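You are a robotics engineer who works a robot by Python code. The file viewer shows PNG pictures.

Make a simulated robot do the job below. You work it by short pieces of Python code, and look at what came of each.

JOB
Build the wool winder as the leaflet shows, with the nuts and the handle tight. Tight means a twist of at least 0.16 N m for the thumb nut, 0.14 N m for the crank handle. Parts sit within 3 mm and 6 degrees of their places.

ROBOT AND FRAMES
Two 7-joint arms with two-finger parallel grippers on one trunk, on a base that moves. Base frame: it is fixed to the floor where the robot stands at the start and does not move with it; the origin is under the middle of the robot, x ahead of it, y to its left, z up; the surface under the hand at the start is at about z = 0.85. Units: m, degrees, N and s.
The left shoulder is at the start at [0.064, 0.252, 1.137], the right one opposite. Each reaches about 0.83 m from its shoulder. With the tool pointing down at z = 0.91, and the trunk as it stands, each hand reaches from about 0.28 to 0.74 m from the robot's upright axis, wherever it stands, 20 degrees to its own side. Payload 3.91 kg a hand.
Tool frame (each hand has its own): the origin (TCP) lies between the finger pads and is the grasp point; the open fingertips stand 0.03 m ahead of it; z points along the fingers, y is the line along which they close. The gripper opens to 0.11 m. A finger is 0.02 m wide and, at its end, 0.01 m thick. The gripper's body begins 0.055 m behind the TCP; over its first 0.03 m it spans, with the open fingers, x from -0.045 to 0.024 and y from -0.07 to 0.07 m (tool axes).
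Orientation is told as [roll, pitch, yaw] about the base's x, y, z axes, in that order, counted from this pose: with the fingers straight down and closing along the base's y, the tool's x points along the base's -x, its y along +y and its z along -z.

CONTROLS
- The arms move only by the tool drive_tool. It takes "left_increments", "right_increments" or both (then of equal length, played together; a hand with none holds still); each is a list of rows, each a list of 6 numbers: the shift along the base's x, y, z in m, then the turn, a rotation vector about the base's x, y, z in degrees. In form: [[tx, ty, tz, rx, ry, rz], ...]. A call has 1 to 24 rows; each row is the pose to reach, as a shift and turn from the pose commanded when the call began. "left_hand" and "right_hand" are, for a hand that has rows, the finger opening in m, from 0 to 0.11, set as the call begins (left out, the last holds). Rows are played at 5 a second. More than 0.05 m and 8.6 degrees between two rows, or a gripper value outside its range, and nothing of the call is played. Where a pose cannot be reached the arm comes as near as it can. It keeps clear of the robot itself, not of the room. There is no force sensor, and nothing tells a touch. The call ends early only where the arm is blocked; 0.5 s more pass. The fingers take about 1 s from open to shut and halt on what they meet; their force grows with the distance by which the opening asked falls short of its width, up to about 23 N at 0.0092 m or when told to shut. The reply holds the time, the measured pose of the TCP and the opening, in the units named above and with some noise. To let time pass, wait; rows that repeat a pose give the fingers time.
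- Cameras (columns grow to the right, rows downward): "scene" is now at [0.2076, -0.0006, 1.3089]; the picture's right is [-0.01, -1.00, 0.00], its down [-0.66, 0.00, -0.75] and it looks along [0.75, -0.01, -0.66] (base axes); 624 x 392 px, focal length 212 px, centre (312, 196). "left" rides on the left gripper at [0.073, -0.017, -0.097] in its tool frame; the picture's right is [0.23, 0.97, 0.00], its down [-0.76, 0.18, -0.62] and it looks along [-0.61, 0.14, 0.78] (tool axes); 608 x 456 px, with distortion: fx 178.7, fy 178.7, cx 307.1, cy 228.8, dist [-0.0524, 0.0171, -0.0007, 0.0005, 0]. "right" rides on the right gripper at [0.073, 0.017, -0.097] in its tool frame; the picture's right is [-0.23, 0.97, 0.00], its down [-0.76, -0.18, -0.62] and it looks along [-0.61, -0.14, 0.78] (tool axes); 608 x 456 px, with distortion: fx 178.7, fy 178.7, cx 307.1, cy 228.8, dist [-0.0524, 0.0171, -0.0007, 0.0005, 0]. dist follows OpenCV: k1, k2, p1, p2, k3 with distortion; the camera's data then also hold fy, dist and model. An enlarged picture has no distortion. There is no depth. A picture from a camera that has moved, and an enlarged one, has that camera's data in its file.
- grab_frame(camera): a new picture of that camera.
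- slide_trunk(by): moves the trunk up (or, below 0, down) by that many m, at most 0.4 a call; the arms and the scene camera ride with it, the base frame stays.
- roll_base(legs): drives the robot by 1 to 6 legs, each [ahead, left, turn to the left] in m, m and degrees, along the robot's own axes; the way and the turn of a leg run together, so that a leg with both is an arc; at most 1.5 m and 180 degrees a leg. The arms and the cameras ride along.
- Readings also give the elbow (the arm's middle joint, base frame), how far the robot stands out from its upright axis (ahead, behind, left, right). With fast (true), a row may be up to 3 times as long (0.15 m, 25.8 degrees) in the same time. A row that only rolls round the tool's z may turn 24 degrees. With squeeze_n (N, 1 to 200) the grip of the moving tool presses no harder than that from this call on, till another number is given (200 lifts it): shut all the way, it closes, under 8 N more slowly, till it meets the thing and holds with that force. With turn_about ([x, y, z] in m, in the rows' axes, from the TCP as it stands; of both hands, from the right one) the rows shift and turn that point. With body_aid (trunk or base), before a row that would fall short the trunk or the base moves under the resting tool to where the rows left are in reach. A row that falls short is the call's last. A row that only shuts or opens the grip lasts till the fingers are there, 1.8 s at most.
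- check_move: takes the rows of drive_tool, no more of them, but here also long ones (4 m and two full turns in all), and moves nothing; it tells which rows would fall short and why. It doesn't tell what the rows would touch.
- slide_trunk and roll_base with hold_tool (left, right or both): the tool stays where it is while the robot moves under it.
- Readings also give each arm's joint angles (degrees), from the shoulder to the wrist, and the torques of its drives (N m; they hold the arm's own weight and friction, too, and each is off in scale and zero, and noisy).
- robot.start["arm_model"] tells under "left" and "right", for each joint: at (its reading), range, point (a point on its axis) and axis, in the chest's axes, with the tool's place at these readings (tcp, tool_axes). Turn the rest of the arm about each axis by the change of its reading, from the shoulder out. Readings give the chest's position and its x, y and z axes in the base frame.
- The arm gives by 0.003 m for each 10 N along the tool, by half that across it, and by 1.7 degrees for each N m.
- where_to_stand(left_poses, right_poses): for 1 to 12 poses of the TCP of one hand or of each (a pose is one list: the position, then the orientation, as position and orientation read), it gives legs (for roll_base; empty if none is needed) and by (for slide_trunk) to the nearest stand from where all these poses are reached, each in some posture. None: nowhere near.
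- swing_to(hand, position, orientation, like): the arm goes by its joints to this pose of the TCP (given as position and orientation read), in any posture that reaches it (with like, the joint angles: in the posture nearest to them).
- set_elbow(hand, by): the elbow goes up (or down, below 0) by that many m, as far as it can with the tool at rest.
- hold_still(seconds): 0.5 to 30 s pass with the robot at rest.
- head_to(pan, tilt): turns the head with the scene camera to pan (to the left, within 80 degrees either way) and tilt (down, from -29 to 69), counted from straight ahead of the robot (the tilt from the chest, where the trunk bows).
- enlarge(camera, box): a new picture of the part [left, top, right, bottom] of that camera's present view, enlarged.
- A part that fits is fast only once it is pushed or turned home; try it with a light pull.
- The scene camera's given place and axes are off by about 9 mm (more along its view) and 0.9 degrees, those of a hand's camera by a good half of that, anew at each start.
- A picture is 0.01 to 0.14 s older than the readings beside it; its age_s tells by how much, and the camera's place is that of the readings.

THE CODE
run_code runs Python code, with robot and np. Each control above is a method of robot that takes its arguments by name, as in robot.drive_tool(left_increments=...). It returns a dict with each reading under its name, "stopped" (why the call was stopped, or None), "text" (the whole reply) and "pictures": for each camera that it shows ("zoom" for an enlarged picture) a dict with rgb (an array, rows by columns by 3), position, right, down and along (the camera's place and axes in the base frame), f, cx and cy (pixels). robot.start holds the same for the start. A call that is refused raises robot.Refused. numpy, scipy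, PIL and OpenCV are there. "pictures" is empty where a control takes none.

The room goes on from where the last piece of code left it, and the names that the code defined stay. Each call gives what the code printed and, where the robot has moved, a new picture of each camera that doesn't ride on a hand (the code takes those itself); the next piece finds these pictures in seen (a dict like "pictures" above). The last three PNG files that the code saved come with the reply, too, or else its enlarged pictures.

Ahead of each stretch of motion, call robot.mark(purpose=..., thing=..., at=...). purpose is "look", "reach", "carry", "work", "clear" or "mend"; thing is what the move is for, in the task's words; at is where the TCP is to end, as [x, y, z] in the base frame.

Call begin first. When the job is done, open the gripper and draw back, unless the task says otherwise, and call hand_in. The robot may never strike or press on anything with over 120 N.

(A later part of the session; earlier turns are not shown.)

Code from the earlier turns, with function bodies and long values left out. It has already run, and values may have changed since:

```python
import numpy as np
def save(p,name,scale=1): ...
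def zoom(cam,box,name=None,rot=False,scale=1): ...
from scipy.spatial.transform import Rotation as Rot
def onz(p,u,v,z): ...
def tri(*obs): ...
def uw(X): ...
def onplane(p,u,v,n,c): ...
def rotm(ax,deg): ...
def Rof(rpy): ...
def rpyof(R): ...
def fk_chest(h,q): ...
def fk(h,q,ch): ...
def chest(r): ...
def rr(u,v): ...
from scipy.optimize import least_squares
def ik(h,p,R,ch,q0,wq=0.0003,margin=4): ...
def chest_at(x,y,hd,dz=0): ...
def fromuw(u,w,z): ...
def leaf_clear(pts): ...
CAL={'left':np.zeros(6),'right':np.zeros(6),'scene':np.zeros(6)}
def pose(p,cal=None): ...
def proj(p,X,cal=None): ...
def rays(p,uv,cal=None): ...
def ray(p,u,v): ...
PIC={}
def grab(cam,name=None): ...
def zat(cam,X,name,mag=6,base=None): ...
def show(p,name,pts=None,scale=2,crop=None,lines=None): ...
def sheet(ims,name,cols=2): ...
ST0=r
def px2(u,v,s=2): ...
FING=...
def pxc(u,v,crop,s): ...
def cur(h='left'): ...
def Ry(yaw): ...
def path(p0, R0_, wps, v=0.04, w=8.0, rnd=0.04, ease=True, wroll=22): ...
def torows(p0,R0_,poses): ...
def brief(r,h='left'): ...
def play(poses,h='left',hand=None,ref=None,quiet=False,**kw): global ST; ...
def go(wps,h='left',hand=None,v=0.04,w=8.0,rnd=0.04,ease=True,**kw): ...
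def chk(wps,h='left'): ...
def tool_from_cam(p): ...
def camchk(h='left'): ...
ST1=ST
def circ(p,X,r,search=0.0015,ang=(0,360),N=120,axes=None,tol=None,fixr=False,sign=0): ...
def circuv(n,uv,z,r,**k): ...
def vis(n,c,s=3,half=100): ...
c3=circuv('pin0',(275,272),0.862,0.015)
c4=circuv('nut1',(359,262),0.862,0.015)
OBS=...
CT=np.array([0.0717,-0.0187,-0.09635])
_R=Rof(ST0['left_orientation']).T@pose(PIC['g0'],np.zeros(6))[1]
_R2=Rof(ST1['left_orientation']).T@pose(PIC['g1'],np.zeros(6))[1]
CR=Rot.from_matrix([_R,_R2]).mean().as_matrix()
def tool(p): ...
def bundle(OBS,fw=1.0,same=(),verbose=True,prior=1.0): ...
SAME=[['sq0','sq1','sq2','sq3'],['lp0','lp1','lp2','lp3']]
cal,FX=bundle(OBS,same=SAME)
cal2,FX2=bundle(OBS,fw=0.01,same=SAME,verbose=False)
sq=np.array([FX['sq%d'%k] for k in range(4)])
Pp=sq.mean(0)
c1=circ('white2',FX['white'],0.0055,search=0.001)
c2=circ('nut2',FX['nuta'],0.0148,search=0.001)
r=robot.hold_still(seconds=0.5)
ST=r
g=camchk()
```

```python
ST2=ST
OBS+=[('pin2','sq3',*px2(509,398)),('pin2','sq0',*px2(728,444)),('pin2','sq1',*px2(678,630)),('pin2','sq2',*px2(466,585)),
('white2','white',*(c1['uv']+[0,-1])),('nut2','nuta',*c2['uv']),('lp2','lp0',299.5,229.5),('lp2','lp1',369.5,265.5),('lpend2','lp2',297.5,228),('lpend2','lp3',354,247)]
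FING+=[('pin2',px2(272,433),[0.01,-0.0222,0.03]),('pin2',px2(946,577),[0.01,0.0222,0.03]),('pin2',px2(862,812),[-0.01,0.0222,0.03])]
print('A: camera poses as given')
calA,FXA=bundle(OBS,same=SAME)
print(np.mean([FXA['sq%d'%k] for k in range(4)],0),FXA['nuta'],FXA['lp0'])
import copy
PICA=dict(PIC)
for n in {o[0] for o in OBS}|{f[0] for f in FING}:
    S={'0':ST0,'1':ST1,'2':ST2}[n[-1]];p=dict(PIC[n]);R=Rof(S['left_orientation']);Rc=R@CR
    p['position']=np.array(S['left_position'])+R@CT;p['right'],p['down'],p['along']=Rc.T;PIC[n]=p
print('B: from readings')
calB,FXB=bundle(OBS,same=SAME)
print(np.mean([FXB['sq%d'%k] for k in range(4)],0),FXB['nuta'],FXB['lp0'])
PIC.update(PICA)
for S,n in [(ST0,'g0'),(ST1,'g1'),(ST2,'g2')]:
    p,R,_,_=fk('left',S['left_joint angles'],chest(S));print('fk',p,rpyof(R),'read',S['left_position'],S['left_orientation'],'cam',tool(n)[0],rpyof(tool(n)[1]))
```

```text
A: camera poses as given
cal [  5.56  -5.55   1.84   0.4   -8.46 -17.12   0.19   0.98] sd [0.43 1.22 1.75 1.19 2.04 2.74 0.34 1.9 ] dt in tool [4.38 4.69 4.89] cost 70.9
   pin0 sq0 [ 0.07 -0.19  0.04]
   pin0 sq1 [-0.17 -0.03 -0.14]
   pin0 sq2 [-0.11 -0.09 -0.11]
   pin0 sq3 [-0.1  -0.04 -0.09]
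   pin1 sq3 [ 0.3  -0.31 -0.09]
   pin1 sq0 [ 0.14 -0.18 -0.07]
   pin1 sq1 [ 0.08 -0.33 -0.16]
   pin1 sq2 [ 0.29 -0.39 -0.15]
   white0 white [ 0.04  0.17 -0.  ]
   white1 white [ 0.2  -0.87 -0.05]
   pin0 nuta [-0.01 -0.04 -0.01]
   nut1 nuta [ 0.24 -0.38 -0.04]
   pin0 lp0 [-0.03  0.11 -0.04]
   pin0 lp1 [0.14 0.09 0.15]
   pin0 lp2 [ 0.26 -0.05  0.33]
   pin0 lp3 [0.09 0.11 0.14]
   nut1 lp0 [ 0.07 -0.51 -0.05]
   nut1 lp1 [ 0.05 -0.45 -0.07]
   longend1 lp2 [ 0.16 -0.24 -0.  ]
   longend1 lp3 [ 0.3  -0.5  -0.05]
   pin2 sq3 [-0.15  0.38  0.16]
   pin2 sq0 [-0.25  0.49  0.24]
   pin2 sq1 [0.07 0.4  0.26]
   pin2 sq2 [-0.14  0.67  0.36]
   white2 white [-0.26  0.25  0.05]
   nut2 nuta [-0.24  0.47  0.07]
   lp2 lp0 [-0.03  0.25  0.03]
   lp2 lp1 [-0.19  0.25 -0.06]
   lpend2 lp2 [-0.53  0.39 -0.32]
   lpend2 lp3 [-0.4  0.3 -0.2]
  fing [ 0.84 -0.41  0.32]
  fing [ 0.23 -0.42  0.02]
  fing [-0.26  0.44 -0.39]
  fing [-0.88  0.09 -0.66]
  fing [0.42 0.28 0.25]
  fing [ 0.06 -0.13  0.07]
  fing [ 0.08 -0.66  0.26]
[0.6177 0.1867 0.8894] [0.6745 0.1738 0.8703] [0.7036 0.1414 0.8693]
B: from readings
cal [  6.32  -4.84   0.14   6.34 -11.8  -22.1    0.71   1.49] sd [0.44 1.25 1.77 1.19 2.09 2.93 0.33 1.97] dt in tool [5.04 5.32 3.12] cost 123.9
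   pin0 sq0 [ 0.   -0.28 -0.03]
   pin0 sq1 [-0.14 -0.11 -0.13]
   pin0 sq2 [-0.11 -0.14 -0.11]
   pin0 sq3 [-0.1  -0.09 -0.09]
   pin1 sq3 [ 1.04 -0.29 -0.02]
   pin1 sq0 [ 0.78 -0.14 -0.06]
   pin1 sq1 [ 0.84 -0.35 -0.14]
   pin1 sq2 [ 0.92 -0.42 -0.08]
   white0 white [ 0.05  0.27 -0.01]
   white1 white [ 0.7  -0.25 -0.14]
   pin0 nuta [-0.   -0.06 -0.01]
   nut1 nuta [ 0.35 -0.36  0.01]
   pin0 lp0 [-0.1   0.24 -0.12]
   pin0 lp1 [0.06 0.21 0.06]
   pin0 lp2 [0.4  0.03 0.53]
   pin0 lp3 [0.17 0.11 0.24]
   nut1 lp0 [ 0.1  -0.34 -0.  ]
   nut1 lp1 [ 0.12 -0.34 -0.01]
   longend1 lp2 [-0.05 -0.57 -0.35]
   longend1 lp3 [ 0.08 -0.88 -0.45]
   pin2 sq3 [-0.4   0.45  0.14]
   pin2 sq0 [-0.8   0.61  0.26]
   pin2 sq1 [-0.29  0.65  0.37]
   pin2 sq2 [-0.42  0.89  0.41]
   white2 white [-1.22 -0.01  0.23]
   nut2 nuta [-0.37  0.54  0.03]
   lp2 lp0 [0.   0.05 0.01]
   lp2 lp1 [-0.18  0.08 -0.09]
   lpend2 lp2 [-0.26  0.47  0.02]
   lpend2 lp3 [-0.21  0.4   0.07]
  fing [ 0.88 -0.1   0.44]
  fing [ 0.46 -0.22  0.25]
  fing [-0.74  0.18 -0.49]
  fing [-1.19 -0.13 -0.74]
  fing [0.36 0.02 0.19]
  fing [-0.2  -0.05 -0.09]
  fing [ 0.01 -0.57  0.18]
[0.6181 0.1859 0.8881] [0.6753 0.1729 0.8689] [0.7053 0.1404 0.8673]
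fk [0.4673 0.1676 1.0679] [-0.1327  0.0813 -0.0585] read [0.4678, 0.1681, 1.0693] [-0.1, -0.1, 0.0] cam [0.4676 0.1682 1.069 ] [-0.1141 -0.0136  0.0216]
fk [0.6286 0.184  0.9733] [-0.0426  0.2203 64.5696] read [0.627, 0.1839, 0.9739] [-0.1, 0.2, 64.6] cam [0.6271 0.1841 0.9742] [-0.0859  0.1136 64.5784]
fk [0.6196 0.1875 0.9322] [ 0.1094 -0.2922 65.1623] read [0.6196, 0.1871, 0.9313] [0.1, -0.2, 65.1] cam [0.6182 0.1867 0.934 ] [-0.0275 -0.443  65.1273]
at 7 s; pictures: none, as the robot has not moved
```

```python
def vkey(p): return tuple(np.round(p['position'],4))
def bundle(OBS,fw=1.0,same=(),verbose=False,st=1.0,sr=2.5,extra=None):
    names=sorted({o[1] for o in OBS});X0=[]
    for n in names:
        ob=[(PIC[o[0]],o[2],o[3]) for o in OBS if o[1]==n];X0.append(tri(*ob)[0])
    views=[]
    for o in OBS:
        if vkey(PIC[o[0]]) not in views: views.append(vkey(PIC[o[0]]))
    nv=len(views)
    pre=[]
    for o in OBS:
        p=PIC[o[0]];oo,Rc=pose(p,np.zeros(6));d=rays(p,[o[2],o[3]],np.zeros(6))[1][0]@Rc
        pre.append((oo,Rc,d,views.index(vkey(p)),names.index(o[1]),o[4] if len(o)>4 else 1.0))
    fpre=[]
    for n,uv,X in FING:
        p=PIC[n];oo,Rc=pose(p,np.zeros(6));fpre.append((rays(p,uv,np.zeros(6))[1][0]@Rc,np.array(X)))
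    def f(x,rep=False):
        cal=x[:6]*1e-3;V=x[8:8+6*nv].reshape(-1,6)*1e-3;Xs=x[8+6*nv:].reshape(-1,3)*1e-3;res=[]
        dR=Rot.from_rotvec(cal[3:]+V[:,3:]).as_matrix();dR0=Rot.from_rotvec(cal[3:]).as_matrix()
        for (oo,Rc,d,iv,ix,wt),o in zip(pre,OBS):
            v=Xs[ix]-oo-Rc@(cal[:3]+V[iv,:3]);dd=Rc@dR[iv]@d;e=(v-dd*(v@dd))*1000
            res+=list(wt*e/(0.6*np.linalg.norm(v)))
            if rep: print('  ',o[0],o[1],e.round(2))
        for d,X in fpre:
            X=X+[0,np.sign(X[1])*x[6]*1e-3,x[7]*1e-3];v=X-CT-CR@cal[:3];dd=CR@dR0@d;e=(v-dd*(v@dd))*1000
            res+=list(fw*e/0.25)
            if rep: print('  fing',e.round(2))
        for grp in same:
            z=np.array([Xs[names.index(n)][2] for n in grp]);res+=list((z-z.mean())*1000/0.1)
        if extra: res+=list(extra(dict(zip(names,Xs))))
        res+=list(x[:3]/4)+list(x[3:6]/7)+[(x[6]-0.5)/0.5,x[7]/2]+list((V[:,:3]*1000/st).ravel())+list((V[:,3:]*1000/sr).ravel())
        return np.array(res)
    s=least_squares(f,np.r_[CAL['left']*1000,0,0,np.zeros(6*nv),np.ravel(X0)*1000],loss='soft_l1',f_scale=2)
    cov=np.linalg.inv(s.jac.T@s.jac)
    print('cal',s.x[:8].round(2),'sd',np.sqrt(np.diag(cov))[:8].round(2),'dt in tool',(CR@s.x[:3]).round(2),'cost',round(s.cost,1))
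    V=s.x[8:8+6*nv].reshape(-1,6);print(V.round(2))
    if verbose: f(s.x,True)
    return s.x[:6]*1e-3,dict(zip(names,s.x[8+6*nv:].reshape(-1,3)*1e-3)),dict(zip(views,V*1e-3))
cal,FX,VO=bundle(OBS,same=SAME,verbose=True)
for k,v in FX.items(): print(k,v)
```

```text
cal [ 4.68 -4.   -1.88  4.25 -4.31 -4.25  0.91 -0.17] sd [0.56 1.27 1.57 4.07 3.48 2.18 0.23 1.82] dt in tool [5.25 3.58 1.02] cost 21.2
[[-0.45  0.05 -0.15 -0.3  -0.66 -0.99]
 [-0.33 -0.23 -0.28 -0.83 -0.66 -0.54]
 [ 0.47  0.48  0.7   1.16  0.54  1.69]]
   pin0 sq0 [ 0.2  -0.13  0.14]
   pin0 sq1 [-0.2   0.2  -0.13]
   pin0 sq2 [-0.02 -0.12 -0.04]
   pin0 sq3 [0.01 0.06 0.02]
   pin1 sq3 [0.06 0.08 0.03]
   pin1 sq0 [0.02 0.11 0.04]
   pin1 sq1 [-0.15 -0.02 -0.01]
   pin1 sq2 [ 0.03 -0.18 -0.08]
   white0 white [-0.   -0.03  0.  ]
   white1 white [ 0.02 -0.08 -0.01]
   pin0 nuta [-0.04 -0.12 -0.04]
   nut1 nuta [ 0.04 -0.    0.01]
   pin0 lp0 [-0.07  0.06 -0.08]
   pin0 lp1 [0.11 0.09 0.11]
   pin0 lp2 [ 0.16 -0.19  0.16]
   pin0 lp3 [-0.13  0.18 -0.12]
   nut1 lp0 [-0.1   0.05 -0.04]
   nut1 lp1 [-0.05  0.08 -0.01]
   longend1 lp2 [0.05 0.03 0.05]
   longend1 lp3 [ 0.1  -0.12  0.01]
   pin2 sq3 [-0.04 -0.06 -0.04]
   pin2 sq0 [-0.05 -0.04 -0.02]
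   pin2 sq1 [ 0.16 -0.03 -0.  ]
   pin2 sq2 [-0.02  0.15  0.08]
   white2 white [-0.01  0.05  0.  ]
   nut2 nuta [-0.02  0.03  0.  ]
   lp2 lp0 [ 0.09 -0.05  0.05]
   lp2 lp1 [ 0.01 -0.08 -0.01]
   lpend2 lp2 [-0.08  0.02 -0.07]
   lpend2 lp3 [-0.05  0.05 -0.01]
  fing [ 0.08 -0.05  0.03]
  fing [-0.32  0.03 -0.22]
  fing [ 0.02  0.04 -0.01]
  fing [-0.33 -0.05 -0.19]
  fing [0.02 0.09 0.02]
  fing [0.15 0.14 0.04]
  fing [ 0.44 -0.17  0.36]
lp0 [0.7044 0.1401 0.8682]
lp1 [0.6965 0.1474 0.8682]
lp2 [0.7743 0.2162 0.8682]
lp3 [0.7659 0.2234 0.8682]
nuta [0.6747 0.173  0.8702]
sq0 [0.6065 0.1824 0.8906]
sq1 [0.6131 0.1972 0.8906]
sq2 [0.628  0.1903 0.8906]
sq3 [0.6211 0.1756 0.8906]
white [0.5685 0.11   0.8814]
at 7 s; pictures: none, as the robot has not moved
```

```python
CAL['left']=cal
def zof(p,uv,xy):
    """height at which the ray passes the vertical line through xy"""
    if isinstance(p,str): p=PIC[p]
    o,d=ray(p,*uv);t=(np.array(xy[:2])-o[:2])@d[:2]/(d[:2]@d[:2]);X=o+t*d;return X[2],np.linalg.norm(X[:2]-xy[:2])
p=PIC['pin2']
cs=np.array([onz(p,o[2],o[3],0.8908) for o in OBS if o[0]=='pin2']);print(cs,cs.mean(0))
print('square base',zof(p,px2(524,279),cs[0]))
p0=PIC['pin0'];q=onz(p0,*pxc(432,620,(260,70),6),0.8906);print('base in 0',zof(p0,pxc(445,400,(260,70),6),q))
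cen=np.mean([onz(p0,o[2],o[3],0.8906) for o in OBS if o[0]=='pin0' and o[1][:2]=='sq'],0)
m=(np.array(pxc(100,408,(260,70),6))+np.array(pxc(848,630,(260,70),6)))/2;print('teeth top',zof(p0,m,cen))
zt=zof(p0,m,cen)[0];q=onz(p0,*pxc(490,192,(260,70),6),zt);print('tip r',np.linalg.norm((q-cen)[:2]),'floor',zof(p0,pxc(491,97,(260,70),6),q))
q=onz(p0,*pxc(256,250,(170,265),8),0.8682);print('floor by post',zof(p0,pxc(290,92,(170,265),8),q))
tp,tR=tool('pin2');print('in tool',tR.T@(cs.mean(0)-tp))
```

```text
[[0.6216 0.175  0.8908]
 [0.607  0.1817 0.8908]
 [0.6134 0.1965 0.8908]
 [0.6285 0.1894 0.8908]] [0.6176 0.1857 0.8908]
square base (np.float64(0.8700757497272052), np.float64(0.00020023536155360785))
base in 0 (np.float64(0.8702186031147885), np.float64(0.00023413437774530237))
teeth top (np.float64(0.8662551580029327), np.float64(0.00030610915049603094))
tip r 0.023450905702217008 floor (np.float64(0.8565734749234036), np.float64(0.0003391396155799961))
floor by post (np.float64(0.8570194687979515), np.float64(8.990015006175457e-05))
in tool [0.0015 0.0002 0.0432]
at 7 s; pictures: none, as the robot has not moved
```

```python
def cur(h='left'):
    if h=='left': return tool(grab('left'))
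    return np.array(ST[h+'_position']),Rof(ST[h+'_orientation'])
def grip(wd,h='left',n=1,**kw):
    global ST
    ST=robot.drive_tool(**{h+'_increments':[[0]*6]*n,h+'_hand':wd},**kw);brief(ST,h);return ST
c=cs.mean(0)
go([([c[0],c[1],0.9035],Ry(65.2))],v=0.015)
print(cur()[0],rpyof(cur()[1]))
g=grab('left');zat('left',c-[0,0,0.012],'pin3',base=g);show('pin3','a.png',pts=proj(PIC['pin3'],cs))
```

```text
t 8.1 stopped None | pos [0.6171, 0.188, 0.9022] rpy [0.0, 0.2, 65.0] w 0.0444 
   q [110.6, 26.7, -87.7, 69.4, 85.2, -87.5, 107.8] tau [20.11, 0.72, 9.39, 0.48, 0.02, 0.15, 0.05] elbow [0.2207 0.4816 1.1069] chest z 1.1474
[0.6161 0.186  0.9024] [-0.1258  0.1345 65.0873]
at 8 s; pictures: scene, a.png
```

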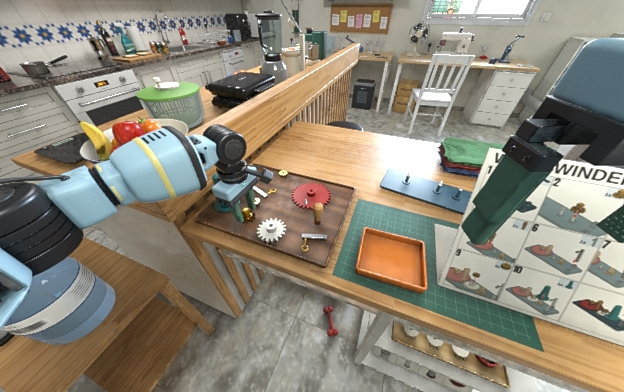

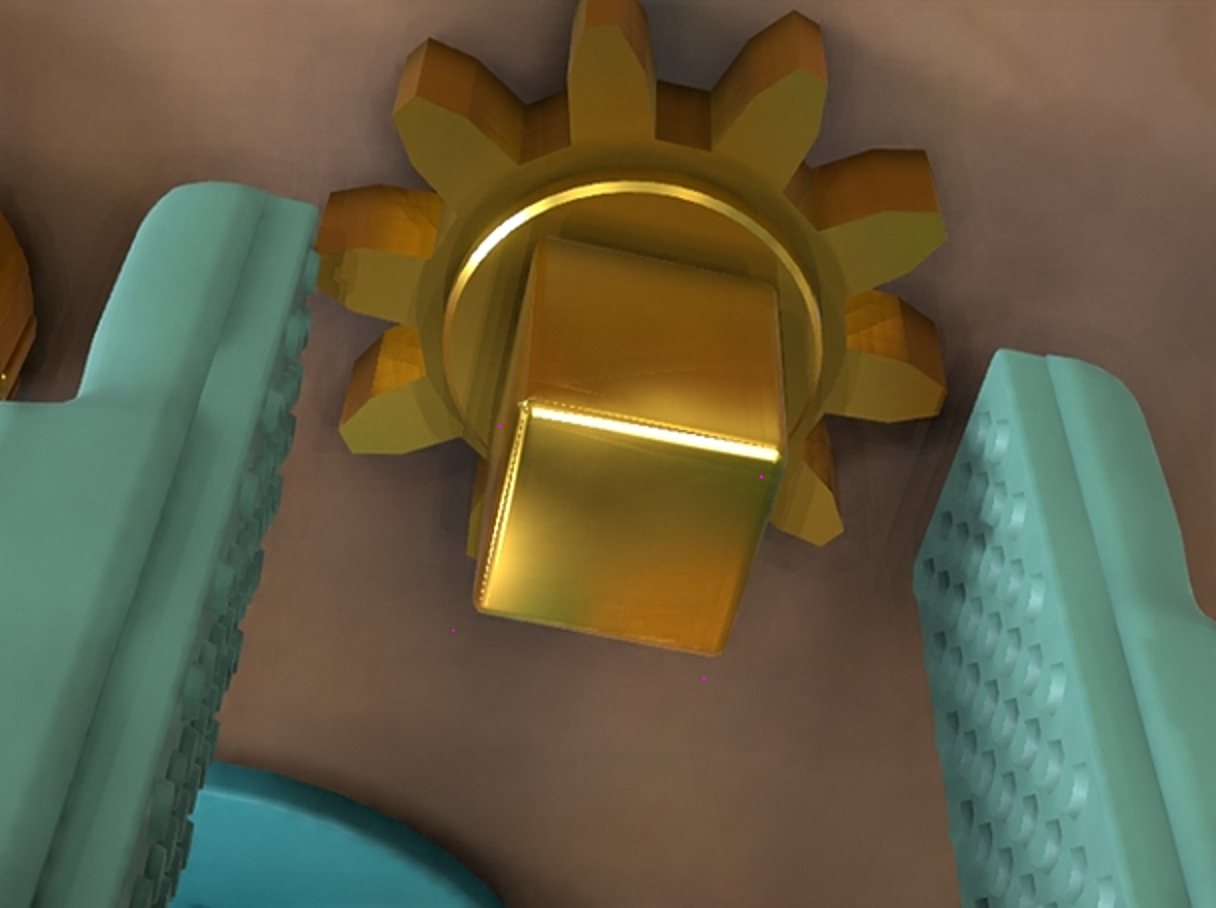

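```python
ST3=ST;PIC['g3']=g
zat('left',FX['nuta'],'nut3',base=g);zat('left',FX['white'],'white3',base=g);zat('left',FX['lp0'],'lp3',base=g);zat('left',FX['lp2'],'lpend3',base=g)
c1=circ('white3',FX['white'],0.0053,search=0.002);c2=circ('nut3',FX['nuta'],0.0146,search=0.002);print(c1['X'],c1['r'],c2['X'],c2['r'])
sheet([vis('white3',c1,2,150),vis('nut3',c2,2,150),show('lp3',None,scale=1),show('lpend3',None,scale=1)],'b.png')
```

```text
[0.5677 0.1087 0.8814] 0.005299669545236383 [0.6734 0.1716 0.8702] 0.013932771196913371
at 8 s; pictures: b.png
```

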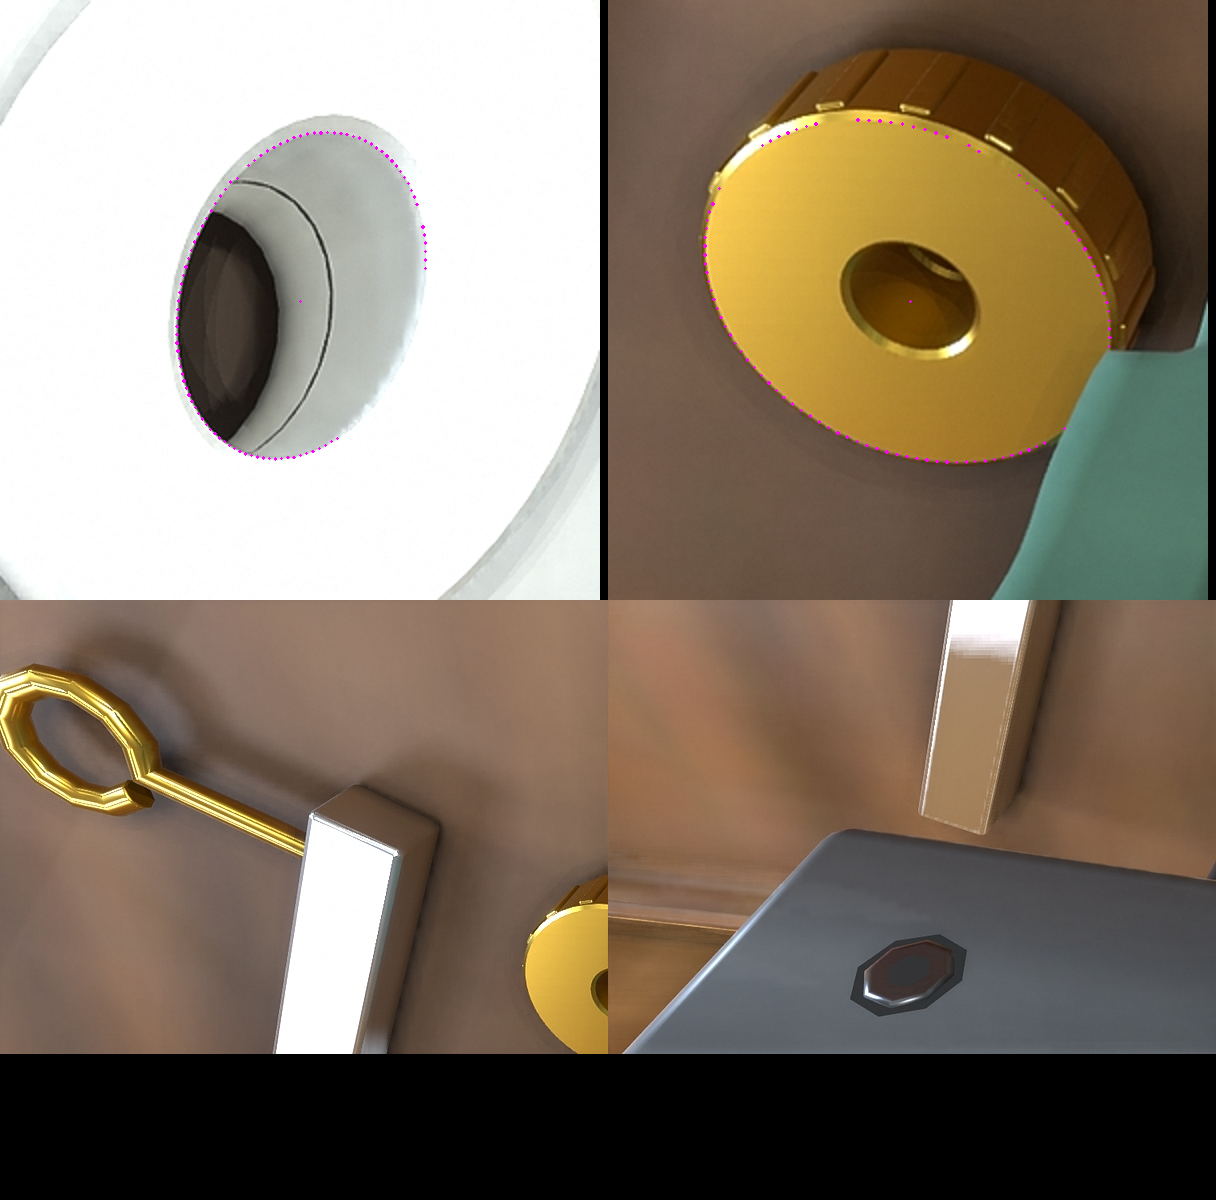

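```python
OBS+=[('pin3','sq3',*px2(524,403)),('pin3','sq0',*px2(783,456)),('pin3','sq1',*px2(722,658)),('pin3','sq2',*px2(476,609)),
('white3','white',*(c1['uv']+[0,-1.2]),0.5),('nut3','nuta',*(c2['uv']+[0,-1.5]),0.5),('lp3','lp0',313.5,215),('lp3','lp1',399,252.5),('lpend3','lp2',313,214),('lpend3','lp3',377,233)]
cal,FX,VO=bundle(OBS,same=SAME,st=2.0,sr=4)
def truetool(p,cal,V):
    if isinstance(p,str): p=PIC[p]
    oo,Rc=pose(p,np.zeros(6));o=oo+Rc@(cal[:3]+V[:3]);R=Rc@Rot.from_rotvec(cal[3:]+V[3:]).as_matrix()
    Rt=R@(CR@Rot.from_rotvec(cal[3:]).as_matrix()).T
    return o-Rt@(CT+CR@cal[:3]),Rt
cm=[np.array(ST0['left_position'])];cm.append(np.array([0.629,0.186,0.975]));cm.append(cm[1]+np.array([Pp[0],Pp[1],0.932])-ST1['left_position']);cm.append(cm[2]+np.array([c[0],c[1],0.9035])-[0.6183,0.1867,0.9341])
for S,n,m in zip([ST0,ST1,ST2,ST3],['pin0','pin1','pin2','pin3'],cm):
    t,R=truetool(n,cal,VO[vkey(PIC[n])]);pf,Rf,_,_=fk('left',S['left_joint angles'],chest(S))
    print('seen',t,rpyof(R).round(2),'| cam-seen',((tool(n)[0]-t)*1000).round(1),'read-seen',((S['left_position']-t)*1000).round(1),'cmd-seen',((m-t)*1000).round(1),'fk-seen',((pf-t)*1000).round(1))
print(R.T@(np.mean([FX['sq%d'%k] for k in range(4)],0)-t))
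```

```text
cal [ 4.45 -3.62 -1.91  6.91 -2.82 -3.78  0.94 -0.15] sd [0.63 1.29 1.57 4.33 3.89 2.22 0.24 1.82] dt in tool [4.93 3.42 0.76] cost 24.9
[[-0.97  0.03 -0.47 -0.13 -0.51 -1.36]
 [-0.16 -0.7  -0.22 -1.26 -0.65 -0.41]
 [ 0.68 -0.01  0.81  1.31  0.77  2.09]
 [-0.36  1.28  0.33  1.32 -0.61 -0.04]]
seen [0.4676 0.1672 1.0694] [-0.18 -0.04  0.06] | cam-seen [ 0.   1.1 -0.4] read-seen [ 0.2  0.9 -0.1] cmd-seen [ 0.2  0.9 -0.1] fk-seen [-0.3  0.4 -1.5]
seen [0.6273 0.1834 0.974 ] [-0.11  0.03 64.57] | cam-seen [-0.1  0.6  0.2] read-seen [-0.3  0.5 -0.1] cmd-seen [1.7 2.6 1. ] fk-seen [ 1.4  0.5 -0.7]
seen [0.6176 0.1872 0.9333] [ 0.06 -0.35 65.06] | cam-seen [ 0.7 -0.5  0.7] read-seen [ 2.  -0.1 -2. ] cmd-seen [ 1.3  1.9 -0.2] fk-seen [ 2.   0.4 -1.1]
seen [0.6168 0.187  0.9029] [-0.17  0.2  65.07] | cam-seen [-0.6 -1.  -0.4] read-seen [ 0.3  1.  -0.7] cmd-seen [ 1.4  1.1 -0.4] fk-seen [ 2.   0.6 -0.9]
[ 0.0007 -0.0004  0.0128]
at 8 s; pictures: none, as the robot has not moved
```

```python
CAL['left']=cal
CMD={'left':(t.copy(),R.copy()),'right':(np.array(ST['right_position']),Rof(ST['right_orientation']))}
def cur(h='left'): return CMD[h]
def play(poses,h='left',hand=None,quiet=False,**kw):
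    global ST
    while poses:
        p0,R0_=CMD[h]
        n=len(poses);k=n if n<=24 else int(np.ceil(n/np.ceil(n/24)))
        ch_,poses=poses[:k],poses[k:]
        a={h+'_increments':torows(p0,R0_,ch_)}
        if hand is not None: a[h+'_hand']=hand
        r=robot.drive_tool(**a,**kw);ST=r
        CMD[h]=(ch_[-1][0].copy(),ch_[-1][1].copy())
        if r['stopped'] or any('short' in k for k in r): print(r['text']);break
    if not quiet: brief(ST,h);print('   read-cmd mm',((np.array(ST[h+'_position'])-CMD[h][0])*1000).round(1))
    return ST
def resync(h='left'):
    g=grab(h);p,R=tool(g) if h=='left' else (np.array(ST[h+'_position']),Rof(ST[h+'_orientation']))
    CMD[h]=((p+ST[h+'_position'])/2,Rot.from_matrix([R,Rof(ST[h+'_orientation'])]).mean().as_matrix());print('sync',CMD[h][0],rpyof(CMD[h][1]).round(2))
def setpose(p,tp,tR):
    """give picture p the camera pose that belongs to tool pose (tp,tR)"""
    if 'orig' not in p: p['orig']=(p['position'],p['right'],p['down'],p['along'])
    Rc=tR@CR;p['position']=tp+tR@CT;p['right'],p['down'],p['along']=Rc.T;return p
def G(name=None):
    return setpose(grab('left',name),*CMD['left'])
def Z(X,name,mag=6,g=None):
    return setpose(zat('left',X,name,mag,base=g or G()),*CMD['left'])
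def T2W(X): return CMD['left'][0]+np.asarray(X)@CMD['left'][1].T
def W2T(X): return (np.asarray(X)-CMD['left'][0])@CMD['left'][1]
grip(0.0)
Z(T2W([0,0,0.03]),'held_a');show('held_a','a.png')
robot.mark(purpose='carry',thing='small brass gear (pinion)',at=[0.703,-0.461,0.92])
go([([0.6168,0.187,0.96],Ry(65)),([0.61,0.17,1.02],Ry(55))],v=0.035)
Z(T2W([0,0,0.03]),'held_b');show('held_b','b.png')
show(G(),'c.png')
```

```text
t 8.9 stopped None | pos [0.6172, 0.188, 0.9022] rpy [0.3, 0.4, 65.1] w 0.0167 
   q [110.6, 26.5, -87.7, 68.9, 85.5, -87.8, 107.5] tau [20.04, 1.13, 9.46, 0.31, 0.02, -0.03, 0.0] elbow [0.2232 0.4786 1.1067] chest z 1.1474
t 10.4 stopped None | pos [0.6116, 0.1704, 1.0193] rpy [0.5, 0.3, 54.9] w 0.0167 
   q [120.9, 24.7, -83.9, 69.6, 91.3, -99.1, 100.0] tau [20.58, 0.72, 10.06, 0.05, 0.04, 0.2, 0.1] elbow [0.2287 0.4723 1.163 ] chest z 1.1447
   read-cmd mm [ 1.6  0.4 -0.7]
at 10 s; pictures: scene, a.png, b.png, c.png
```

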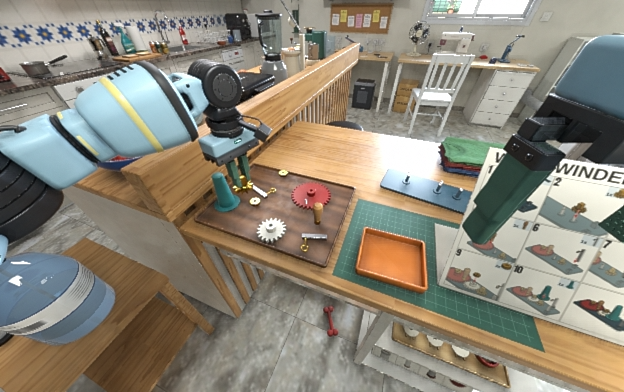

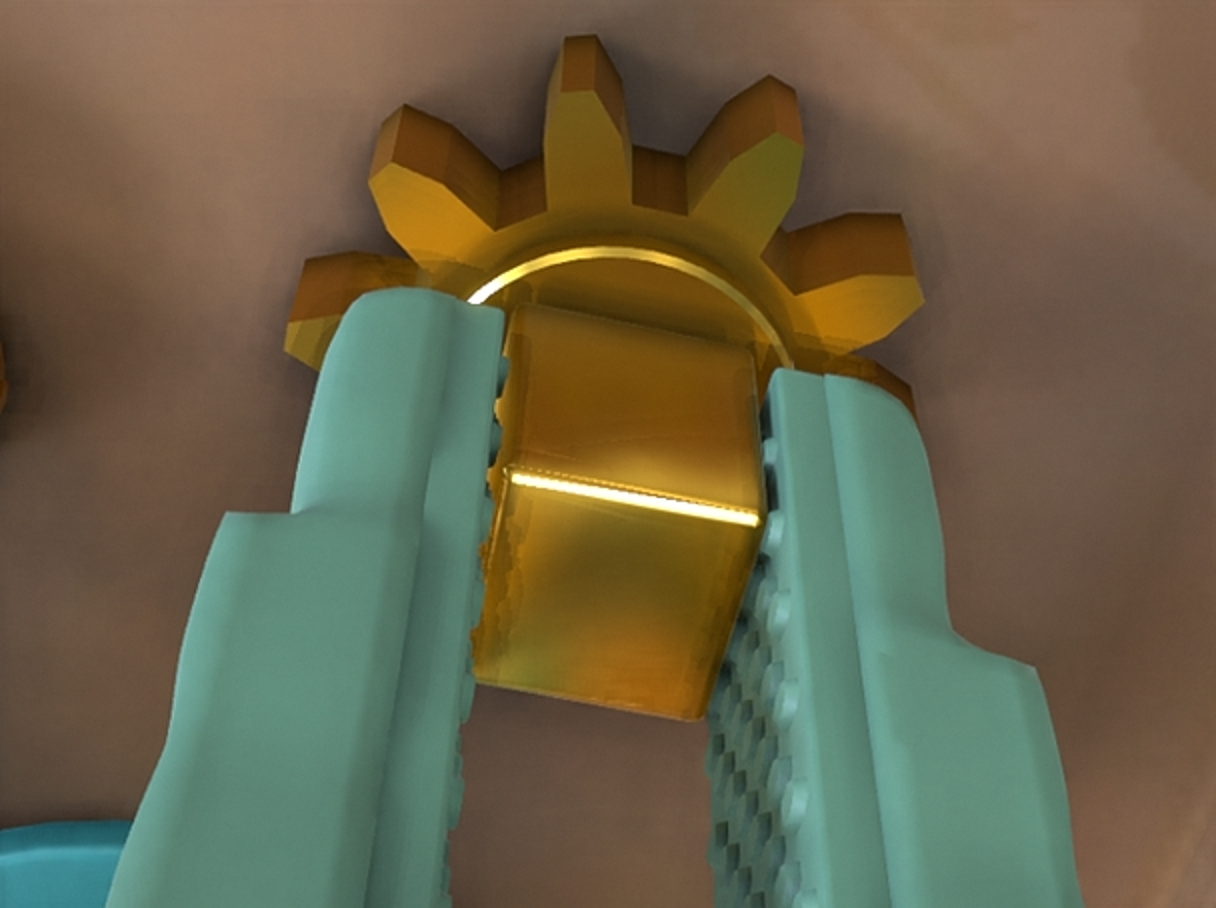

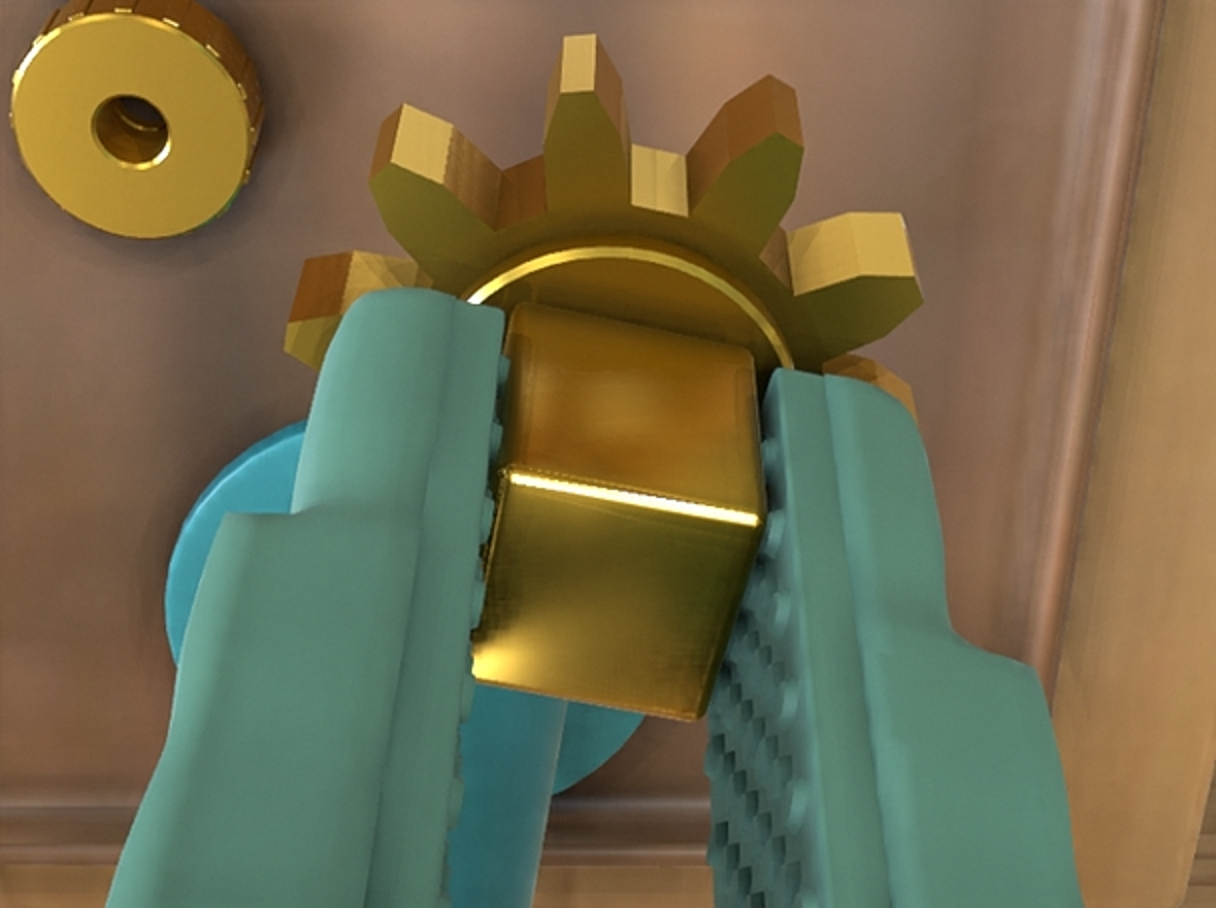

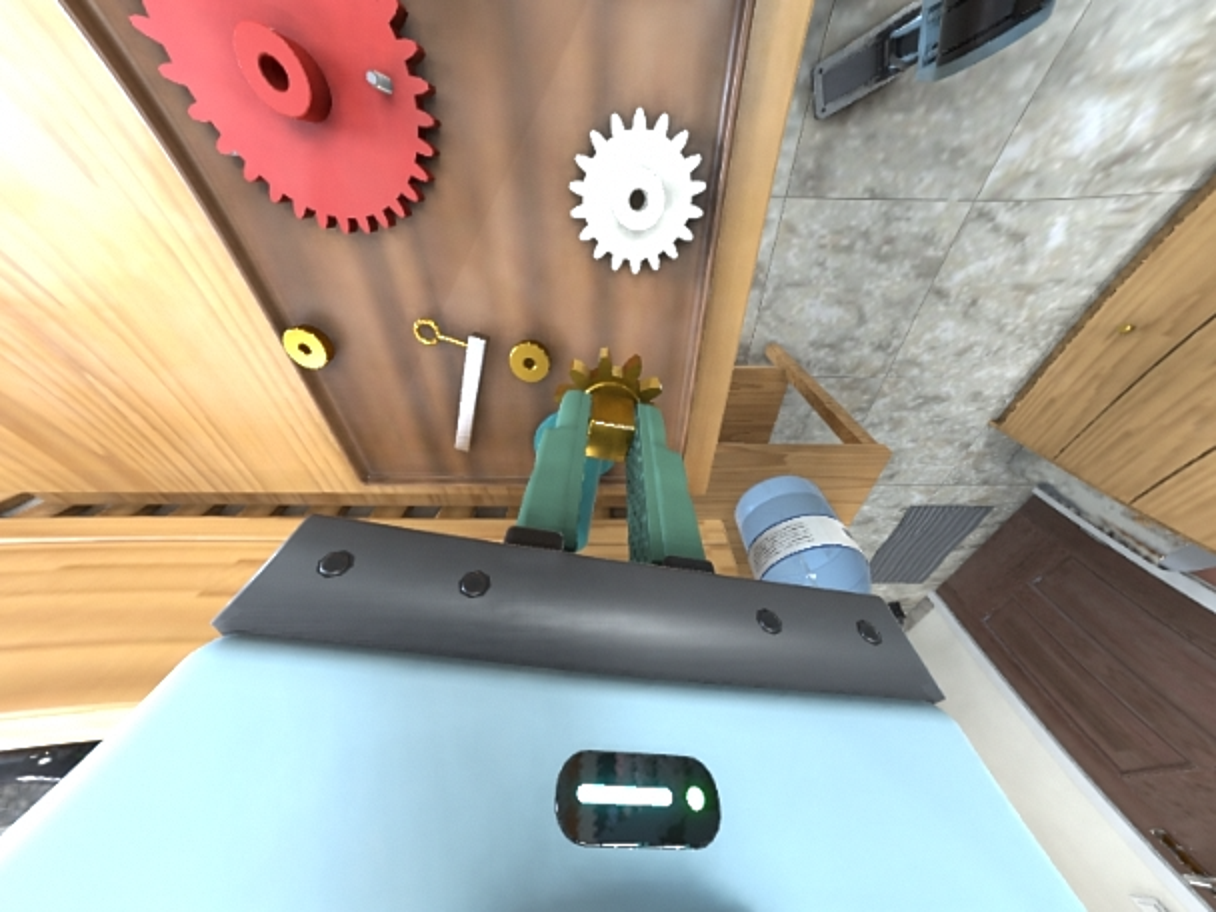

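```python
g=G('g4');Z([0.708,0.0,0.881],'red4',3,g);Z([0.825,0.1,0.87],'nutb4',6,g)
cr=circ('red4',onz(g,*px2(272,72),0.8814),0.0055,search=0.002);cn=circ('nutb4',onz(g,*px2(305,348),0.8702),0.0146,search=0.002)
print('red',cr['X'],cr['r'],'nutb',cn['X'],cn['r']);RED=cr['X'];NUTB=cn['X'];NUTA=FX['nuta'];WHITE=FX['white']
def leg_to(u,w,hd):
    x,y,h0=ST['robot x, y, heading'];d=rotm([0,0,1],-h0)@(fromuw(u,w,0)-[x,y,0]);th=np.radians(hd-h0)
    V=np.eye(2) if abs(th)<1e-3 else np.array([[np.sin(th),-(1-np.cos(th))],[1-np.cos(th),np.sin(th)]])/th
    a=np.linalg.solve(V,d[:2]);return [float(a[0]),float(a[1]),float(hd-h0)]
L=leg_to(0.22,-0.17,-30);print(L)
ST=robot.roll_base(legs=[L]);print(ST['text'])
resync();show(G('g5'),'a.png')
```

```text
red [0.71   0.0018 0.8814] 0.005369563383124154 nutb [0.8235 0.1004 0.8702] 0.014400198834099159
[0.20404359455475998, -0.1895274467693027, -29.9]
clock: 16.8
left_position: [0.753, -0.2879, 1.0184]
left_orientation: [0.4, 0.0, 29.9]
left_width: 0.0167
left_joint angles: [120.9, 24.7, -84.0, 69.7, 91.0, -98.9, 100.3]
left_joint torques: [20.91, 0.4, 9.93, -0.07, 0.05, 0.07, 0.03]
left_elbow: [0.6227, -0.0131, 1.1636]
right_position: [0.3285, -0.4886, 1.1991]
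right_orientation: [-0.1, 0.0, -25.0]
right_width: 0.1099
right_joint angles: [137.2, 43.5, -60.5, 123.0, -50.4, 115.1, -87.2]
right_joint torques: [11.52, -1.42, 5.92, -2.97, 0.1, -0.04, 0.03]
right_elbow: [0.2038, -0.7299, 1.2444]
trunk travel left (down, up): [-0.4, 0.114]
robot x, y, heading: [0.1293, -0.1832, -25.3]
stands out: [0.672, 0.291, 0.436, 0.537]
chest position: [0.1683, -0.2025, 1.1465]
chest axes: [[0.8093, -0.3772, -0.4502], [0.4224, 0.9064, 0.0], [0.4081, -0.1902, 0.8929]]
head pan, tilt: [-0.4, 41.6]
stopped in leg 1: the robot was blocked (the scanner: something stands in the base's way); the commanded pose is now the measured one
sync [ 0.7525 -0.2882  1.0195] [ 0.43  0.04 29.95]
at 17 s; pictures: scene, a.png
```

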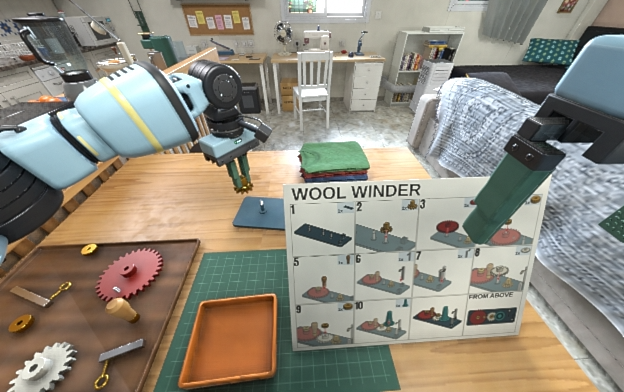

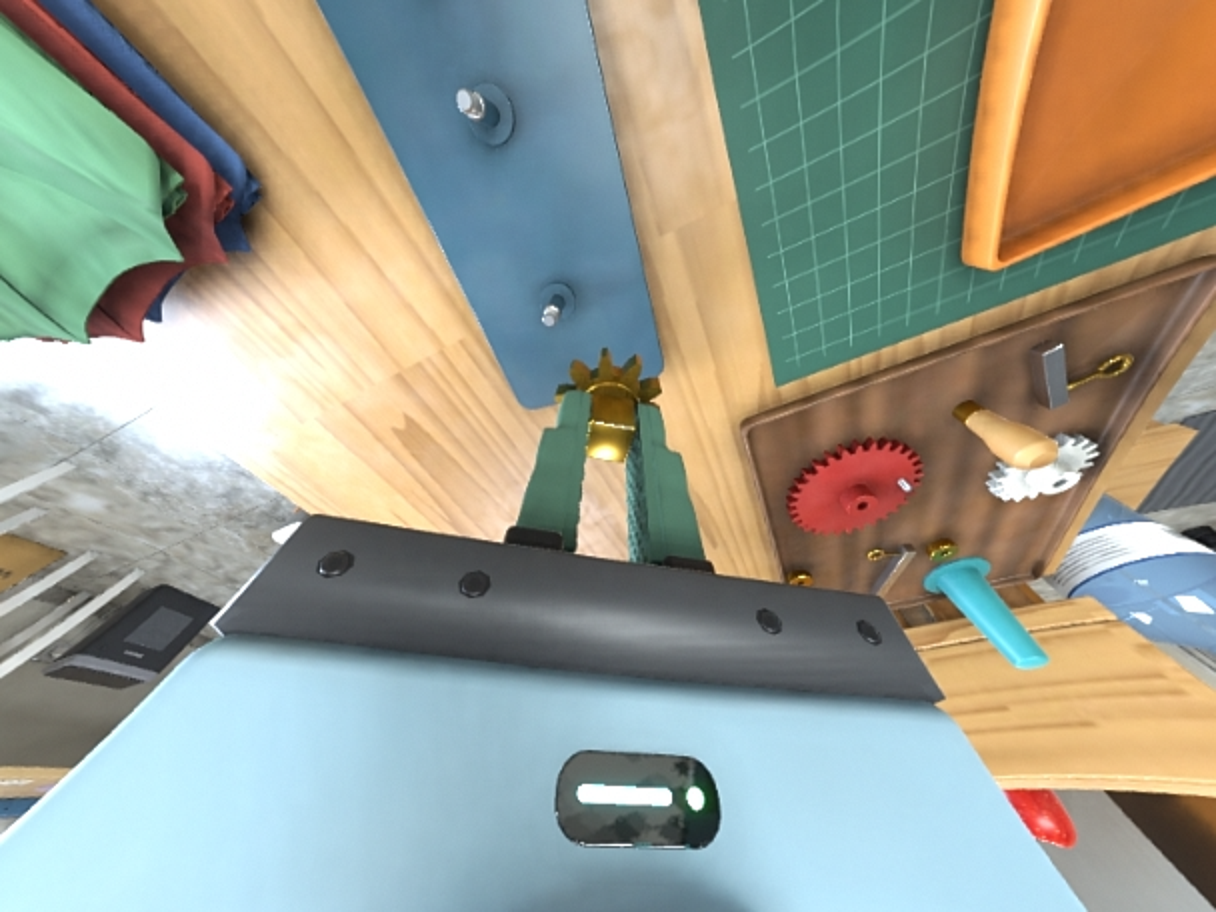

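```python
gr=grab('right','r5');show(gr,'a.png')
g=PIC['g5']
Z((277,153),'pa5',6,g);Z((240,55),'pb5',6,g)
sheet([show('pa5',None,scale=1),show('pb5',None,scale=1)],'b.png')
print(uw([0.1293,-0.1832,0]))
zat('scene',(262,208),'paS5');show('paS5','c.png')
```

```text
[ 0.1842 -0.128   0.    ]
at 17 s; pictures: a.png, b.png, c.png
```

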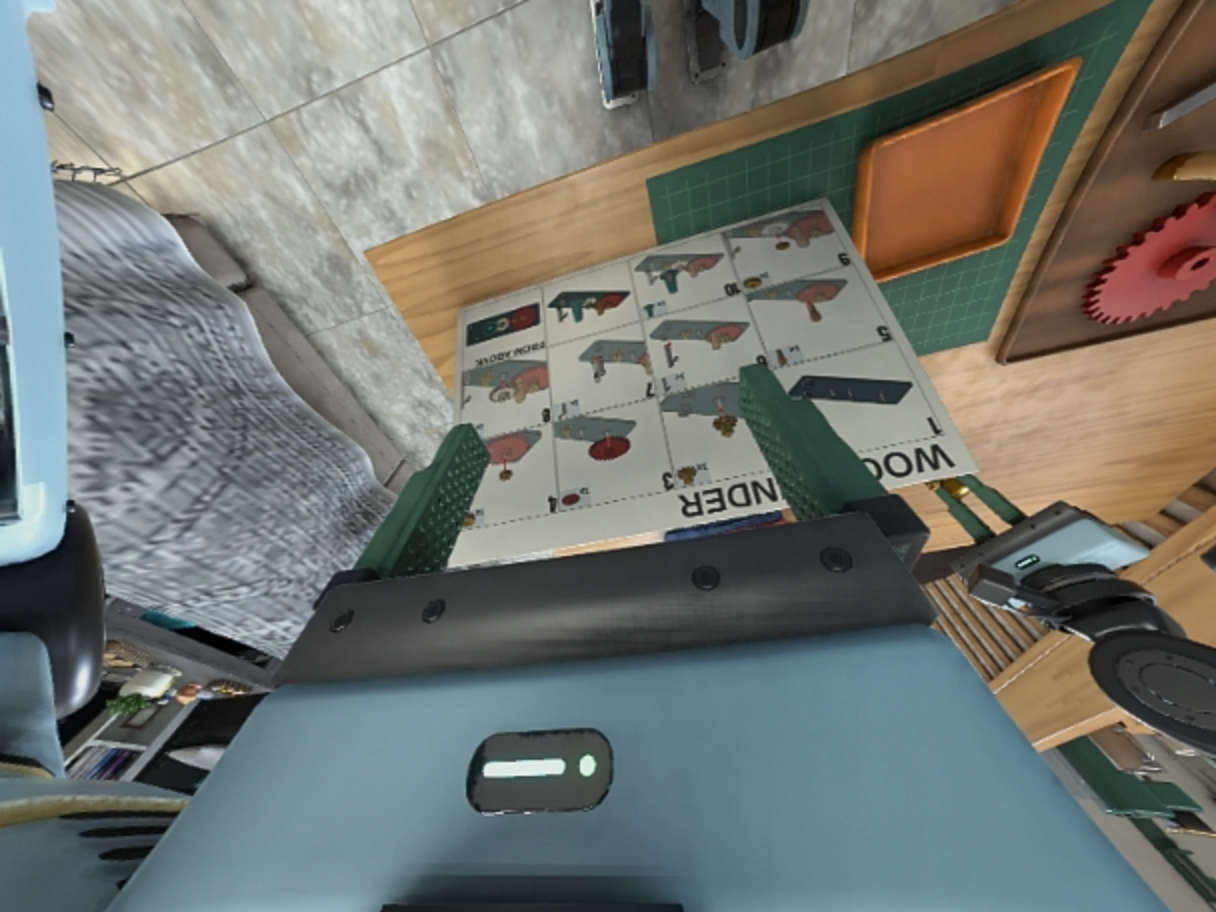

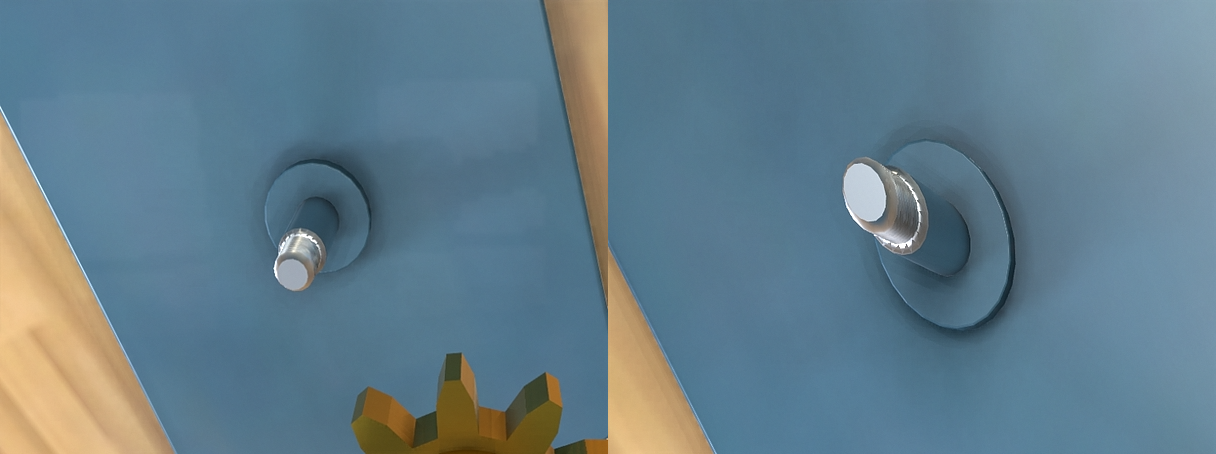

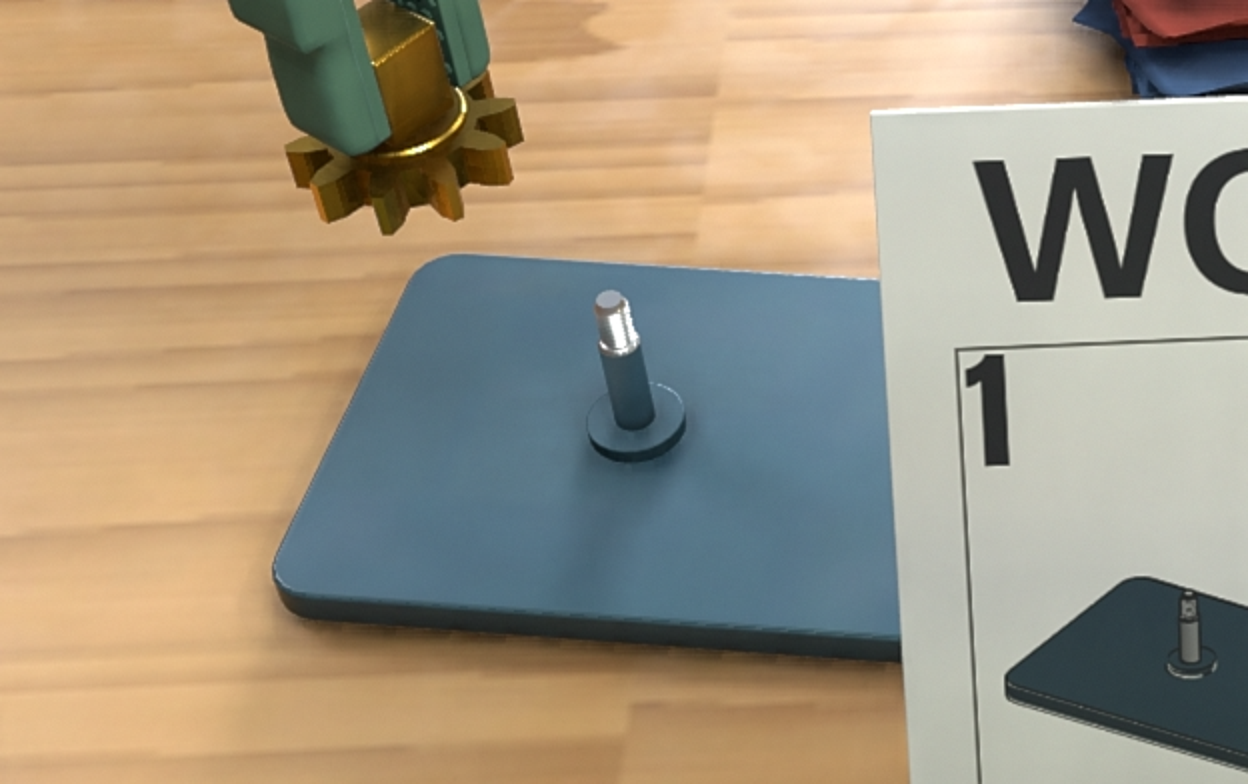

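```python
X,e=tri((PIC['pa5'],292,274),(PIC['pina0'],829,726-454)) if False else tri((PIC['pa5'],292,274),(PIC['pina0'],830-608,726-454));print('pin a top',X,e)
X2,e=tri((PIC['pa5'],317,216),(PIC['pina0'],953-608,654-454));print('collar a',X2,e)
ca=circuv('pa5',(317,216),X2[2],0.012);cb=circuv('pb5',(945-608,235),X2[2],0.012)
ta=circuv('pa5',(292,274),X[2],0.0028,search=0.0006);tb=circuv('pb5',(865-608,193),X[2],0.0028,search=0.0006)
print('top z from axis',zof('pa5',ta['uv'],ca['X']),zof('pb5',tb['uv'],cb['X']))
d=cb['X']-ca['X'];print(np.linalg.norm(d),np.degrees(np.arctan2(d[1],d[0])));d/=np.linalg.norm(d)
PC=cb['X']+d*0.056;print(PC,uw(PC))
chk([([PC[0],PC[1],0.98],Ry(-10)),([PC[0],PC[1],0.91],Ry(-10))])
X,e=tri((gr,976/2,471/2),(PIC['paS5'],*px2(871,112)));print('leaflet corner',X,uw(X),e)
```

```text
pin a top [ 0.7671 -0.3233  0.9046] [0.5, 0.5]
collar a [ 0.7669 -0.3235  0.8645] [1.1, 1.1]
pa5 [ 0.7666 -0.3237  0.8645] r 11.91 mm inl 0.86
pb5 [ 0.7164 -0.4069  0.8645] r 11.89 mm inl 0.87
pa5 [ 0.7666 -0.3236  0.9046] r 3.04 mm inl 0.83
pb5 [ 0.7163 -0.407   0.9046] r 3.01 mm inl 0.86
top z from axis (np.float64(0.9048875884442418), np.float64(8.908606321718798e-05)) (np.float64(0.9047792329709938), np.float64(6.988541249353895e-05))
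0.09720927846375388 -121.09048602087226
[ 0.6874 -0.4549  0.8645] [ 0.8018 -0.1925  0.8645]
every row is in reach
leaflet corner [ 0.5597 -0.3392  1.1087] [ 0.6422 -0.1274  1.1087] [1.3, 1.3]
at 17 s; pictures: scene
```

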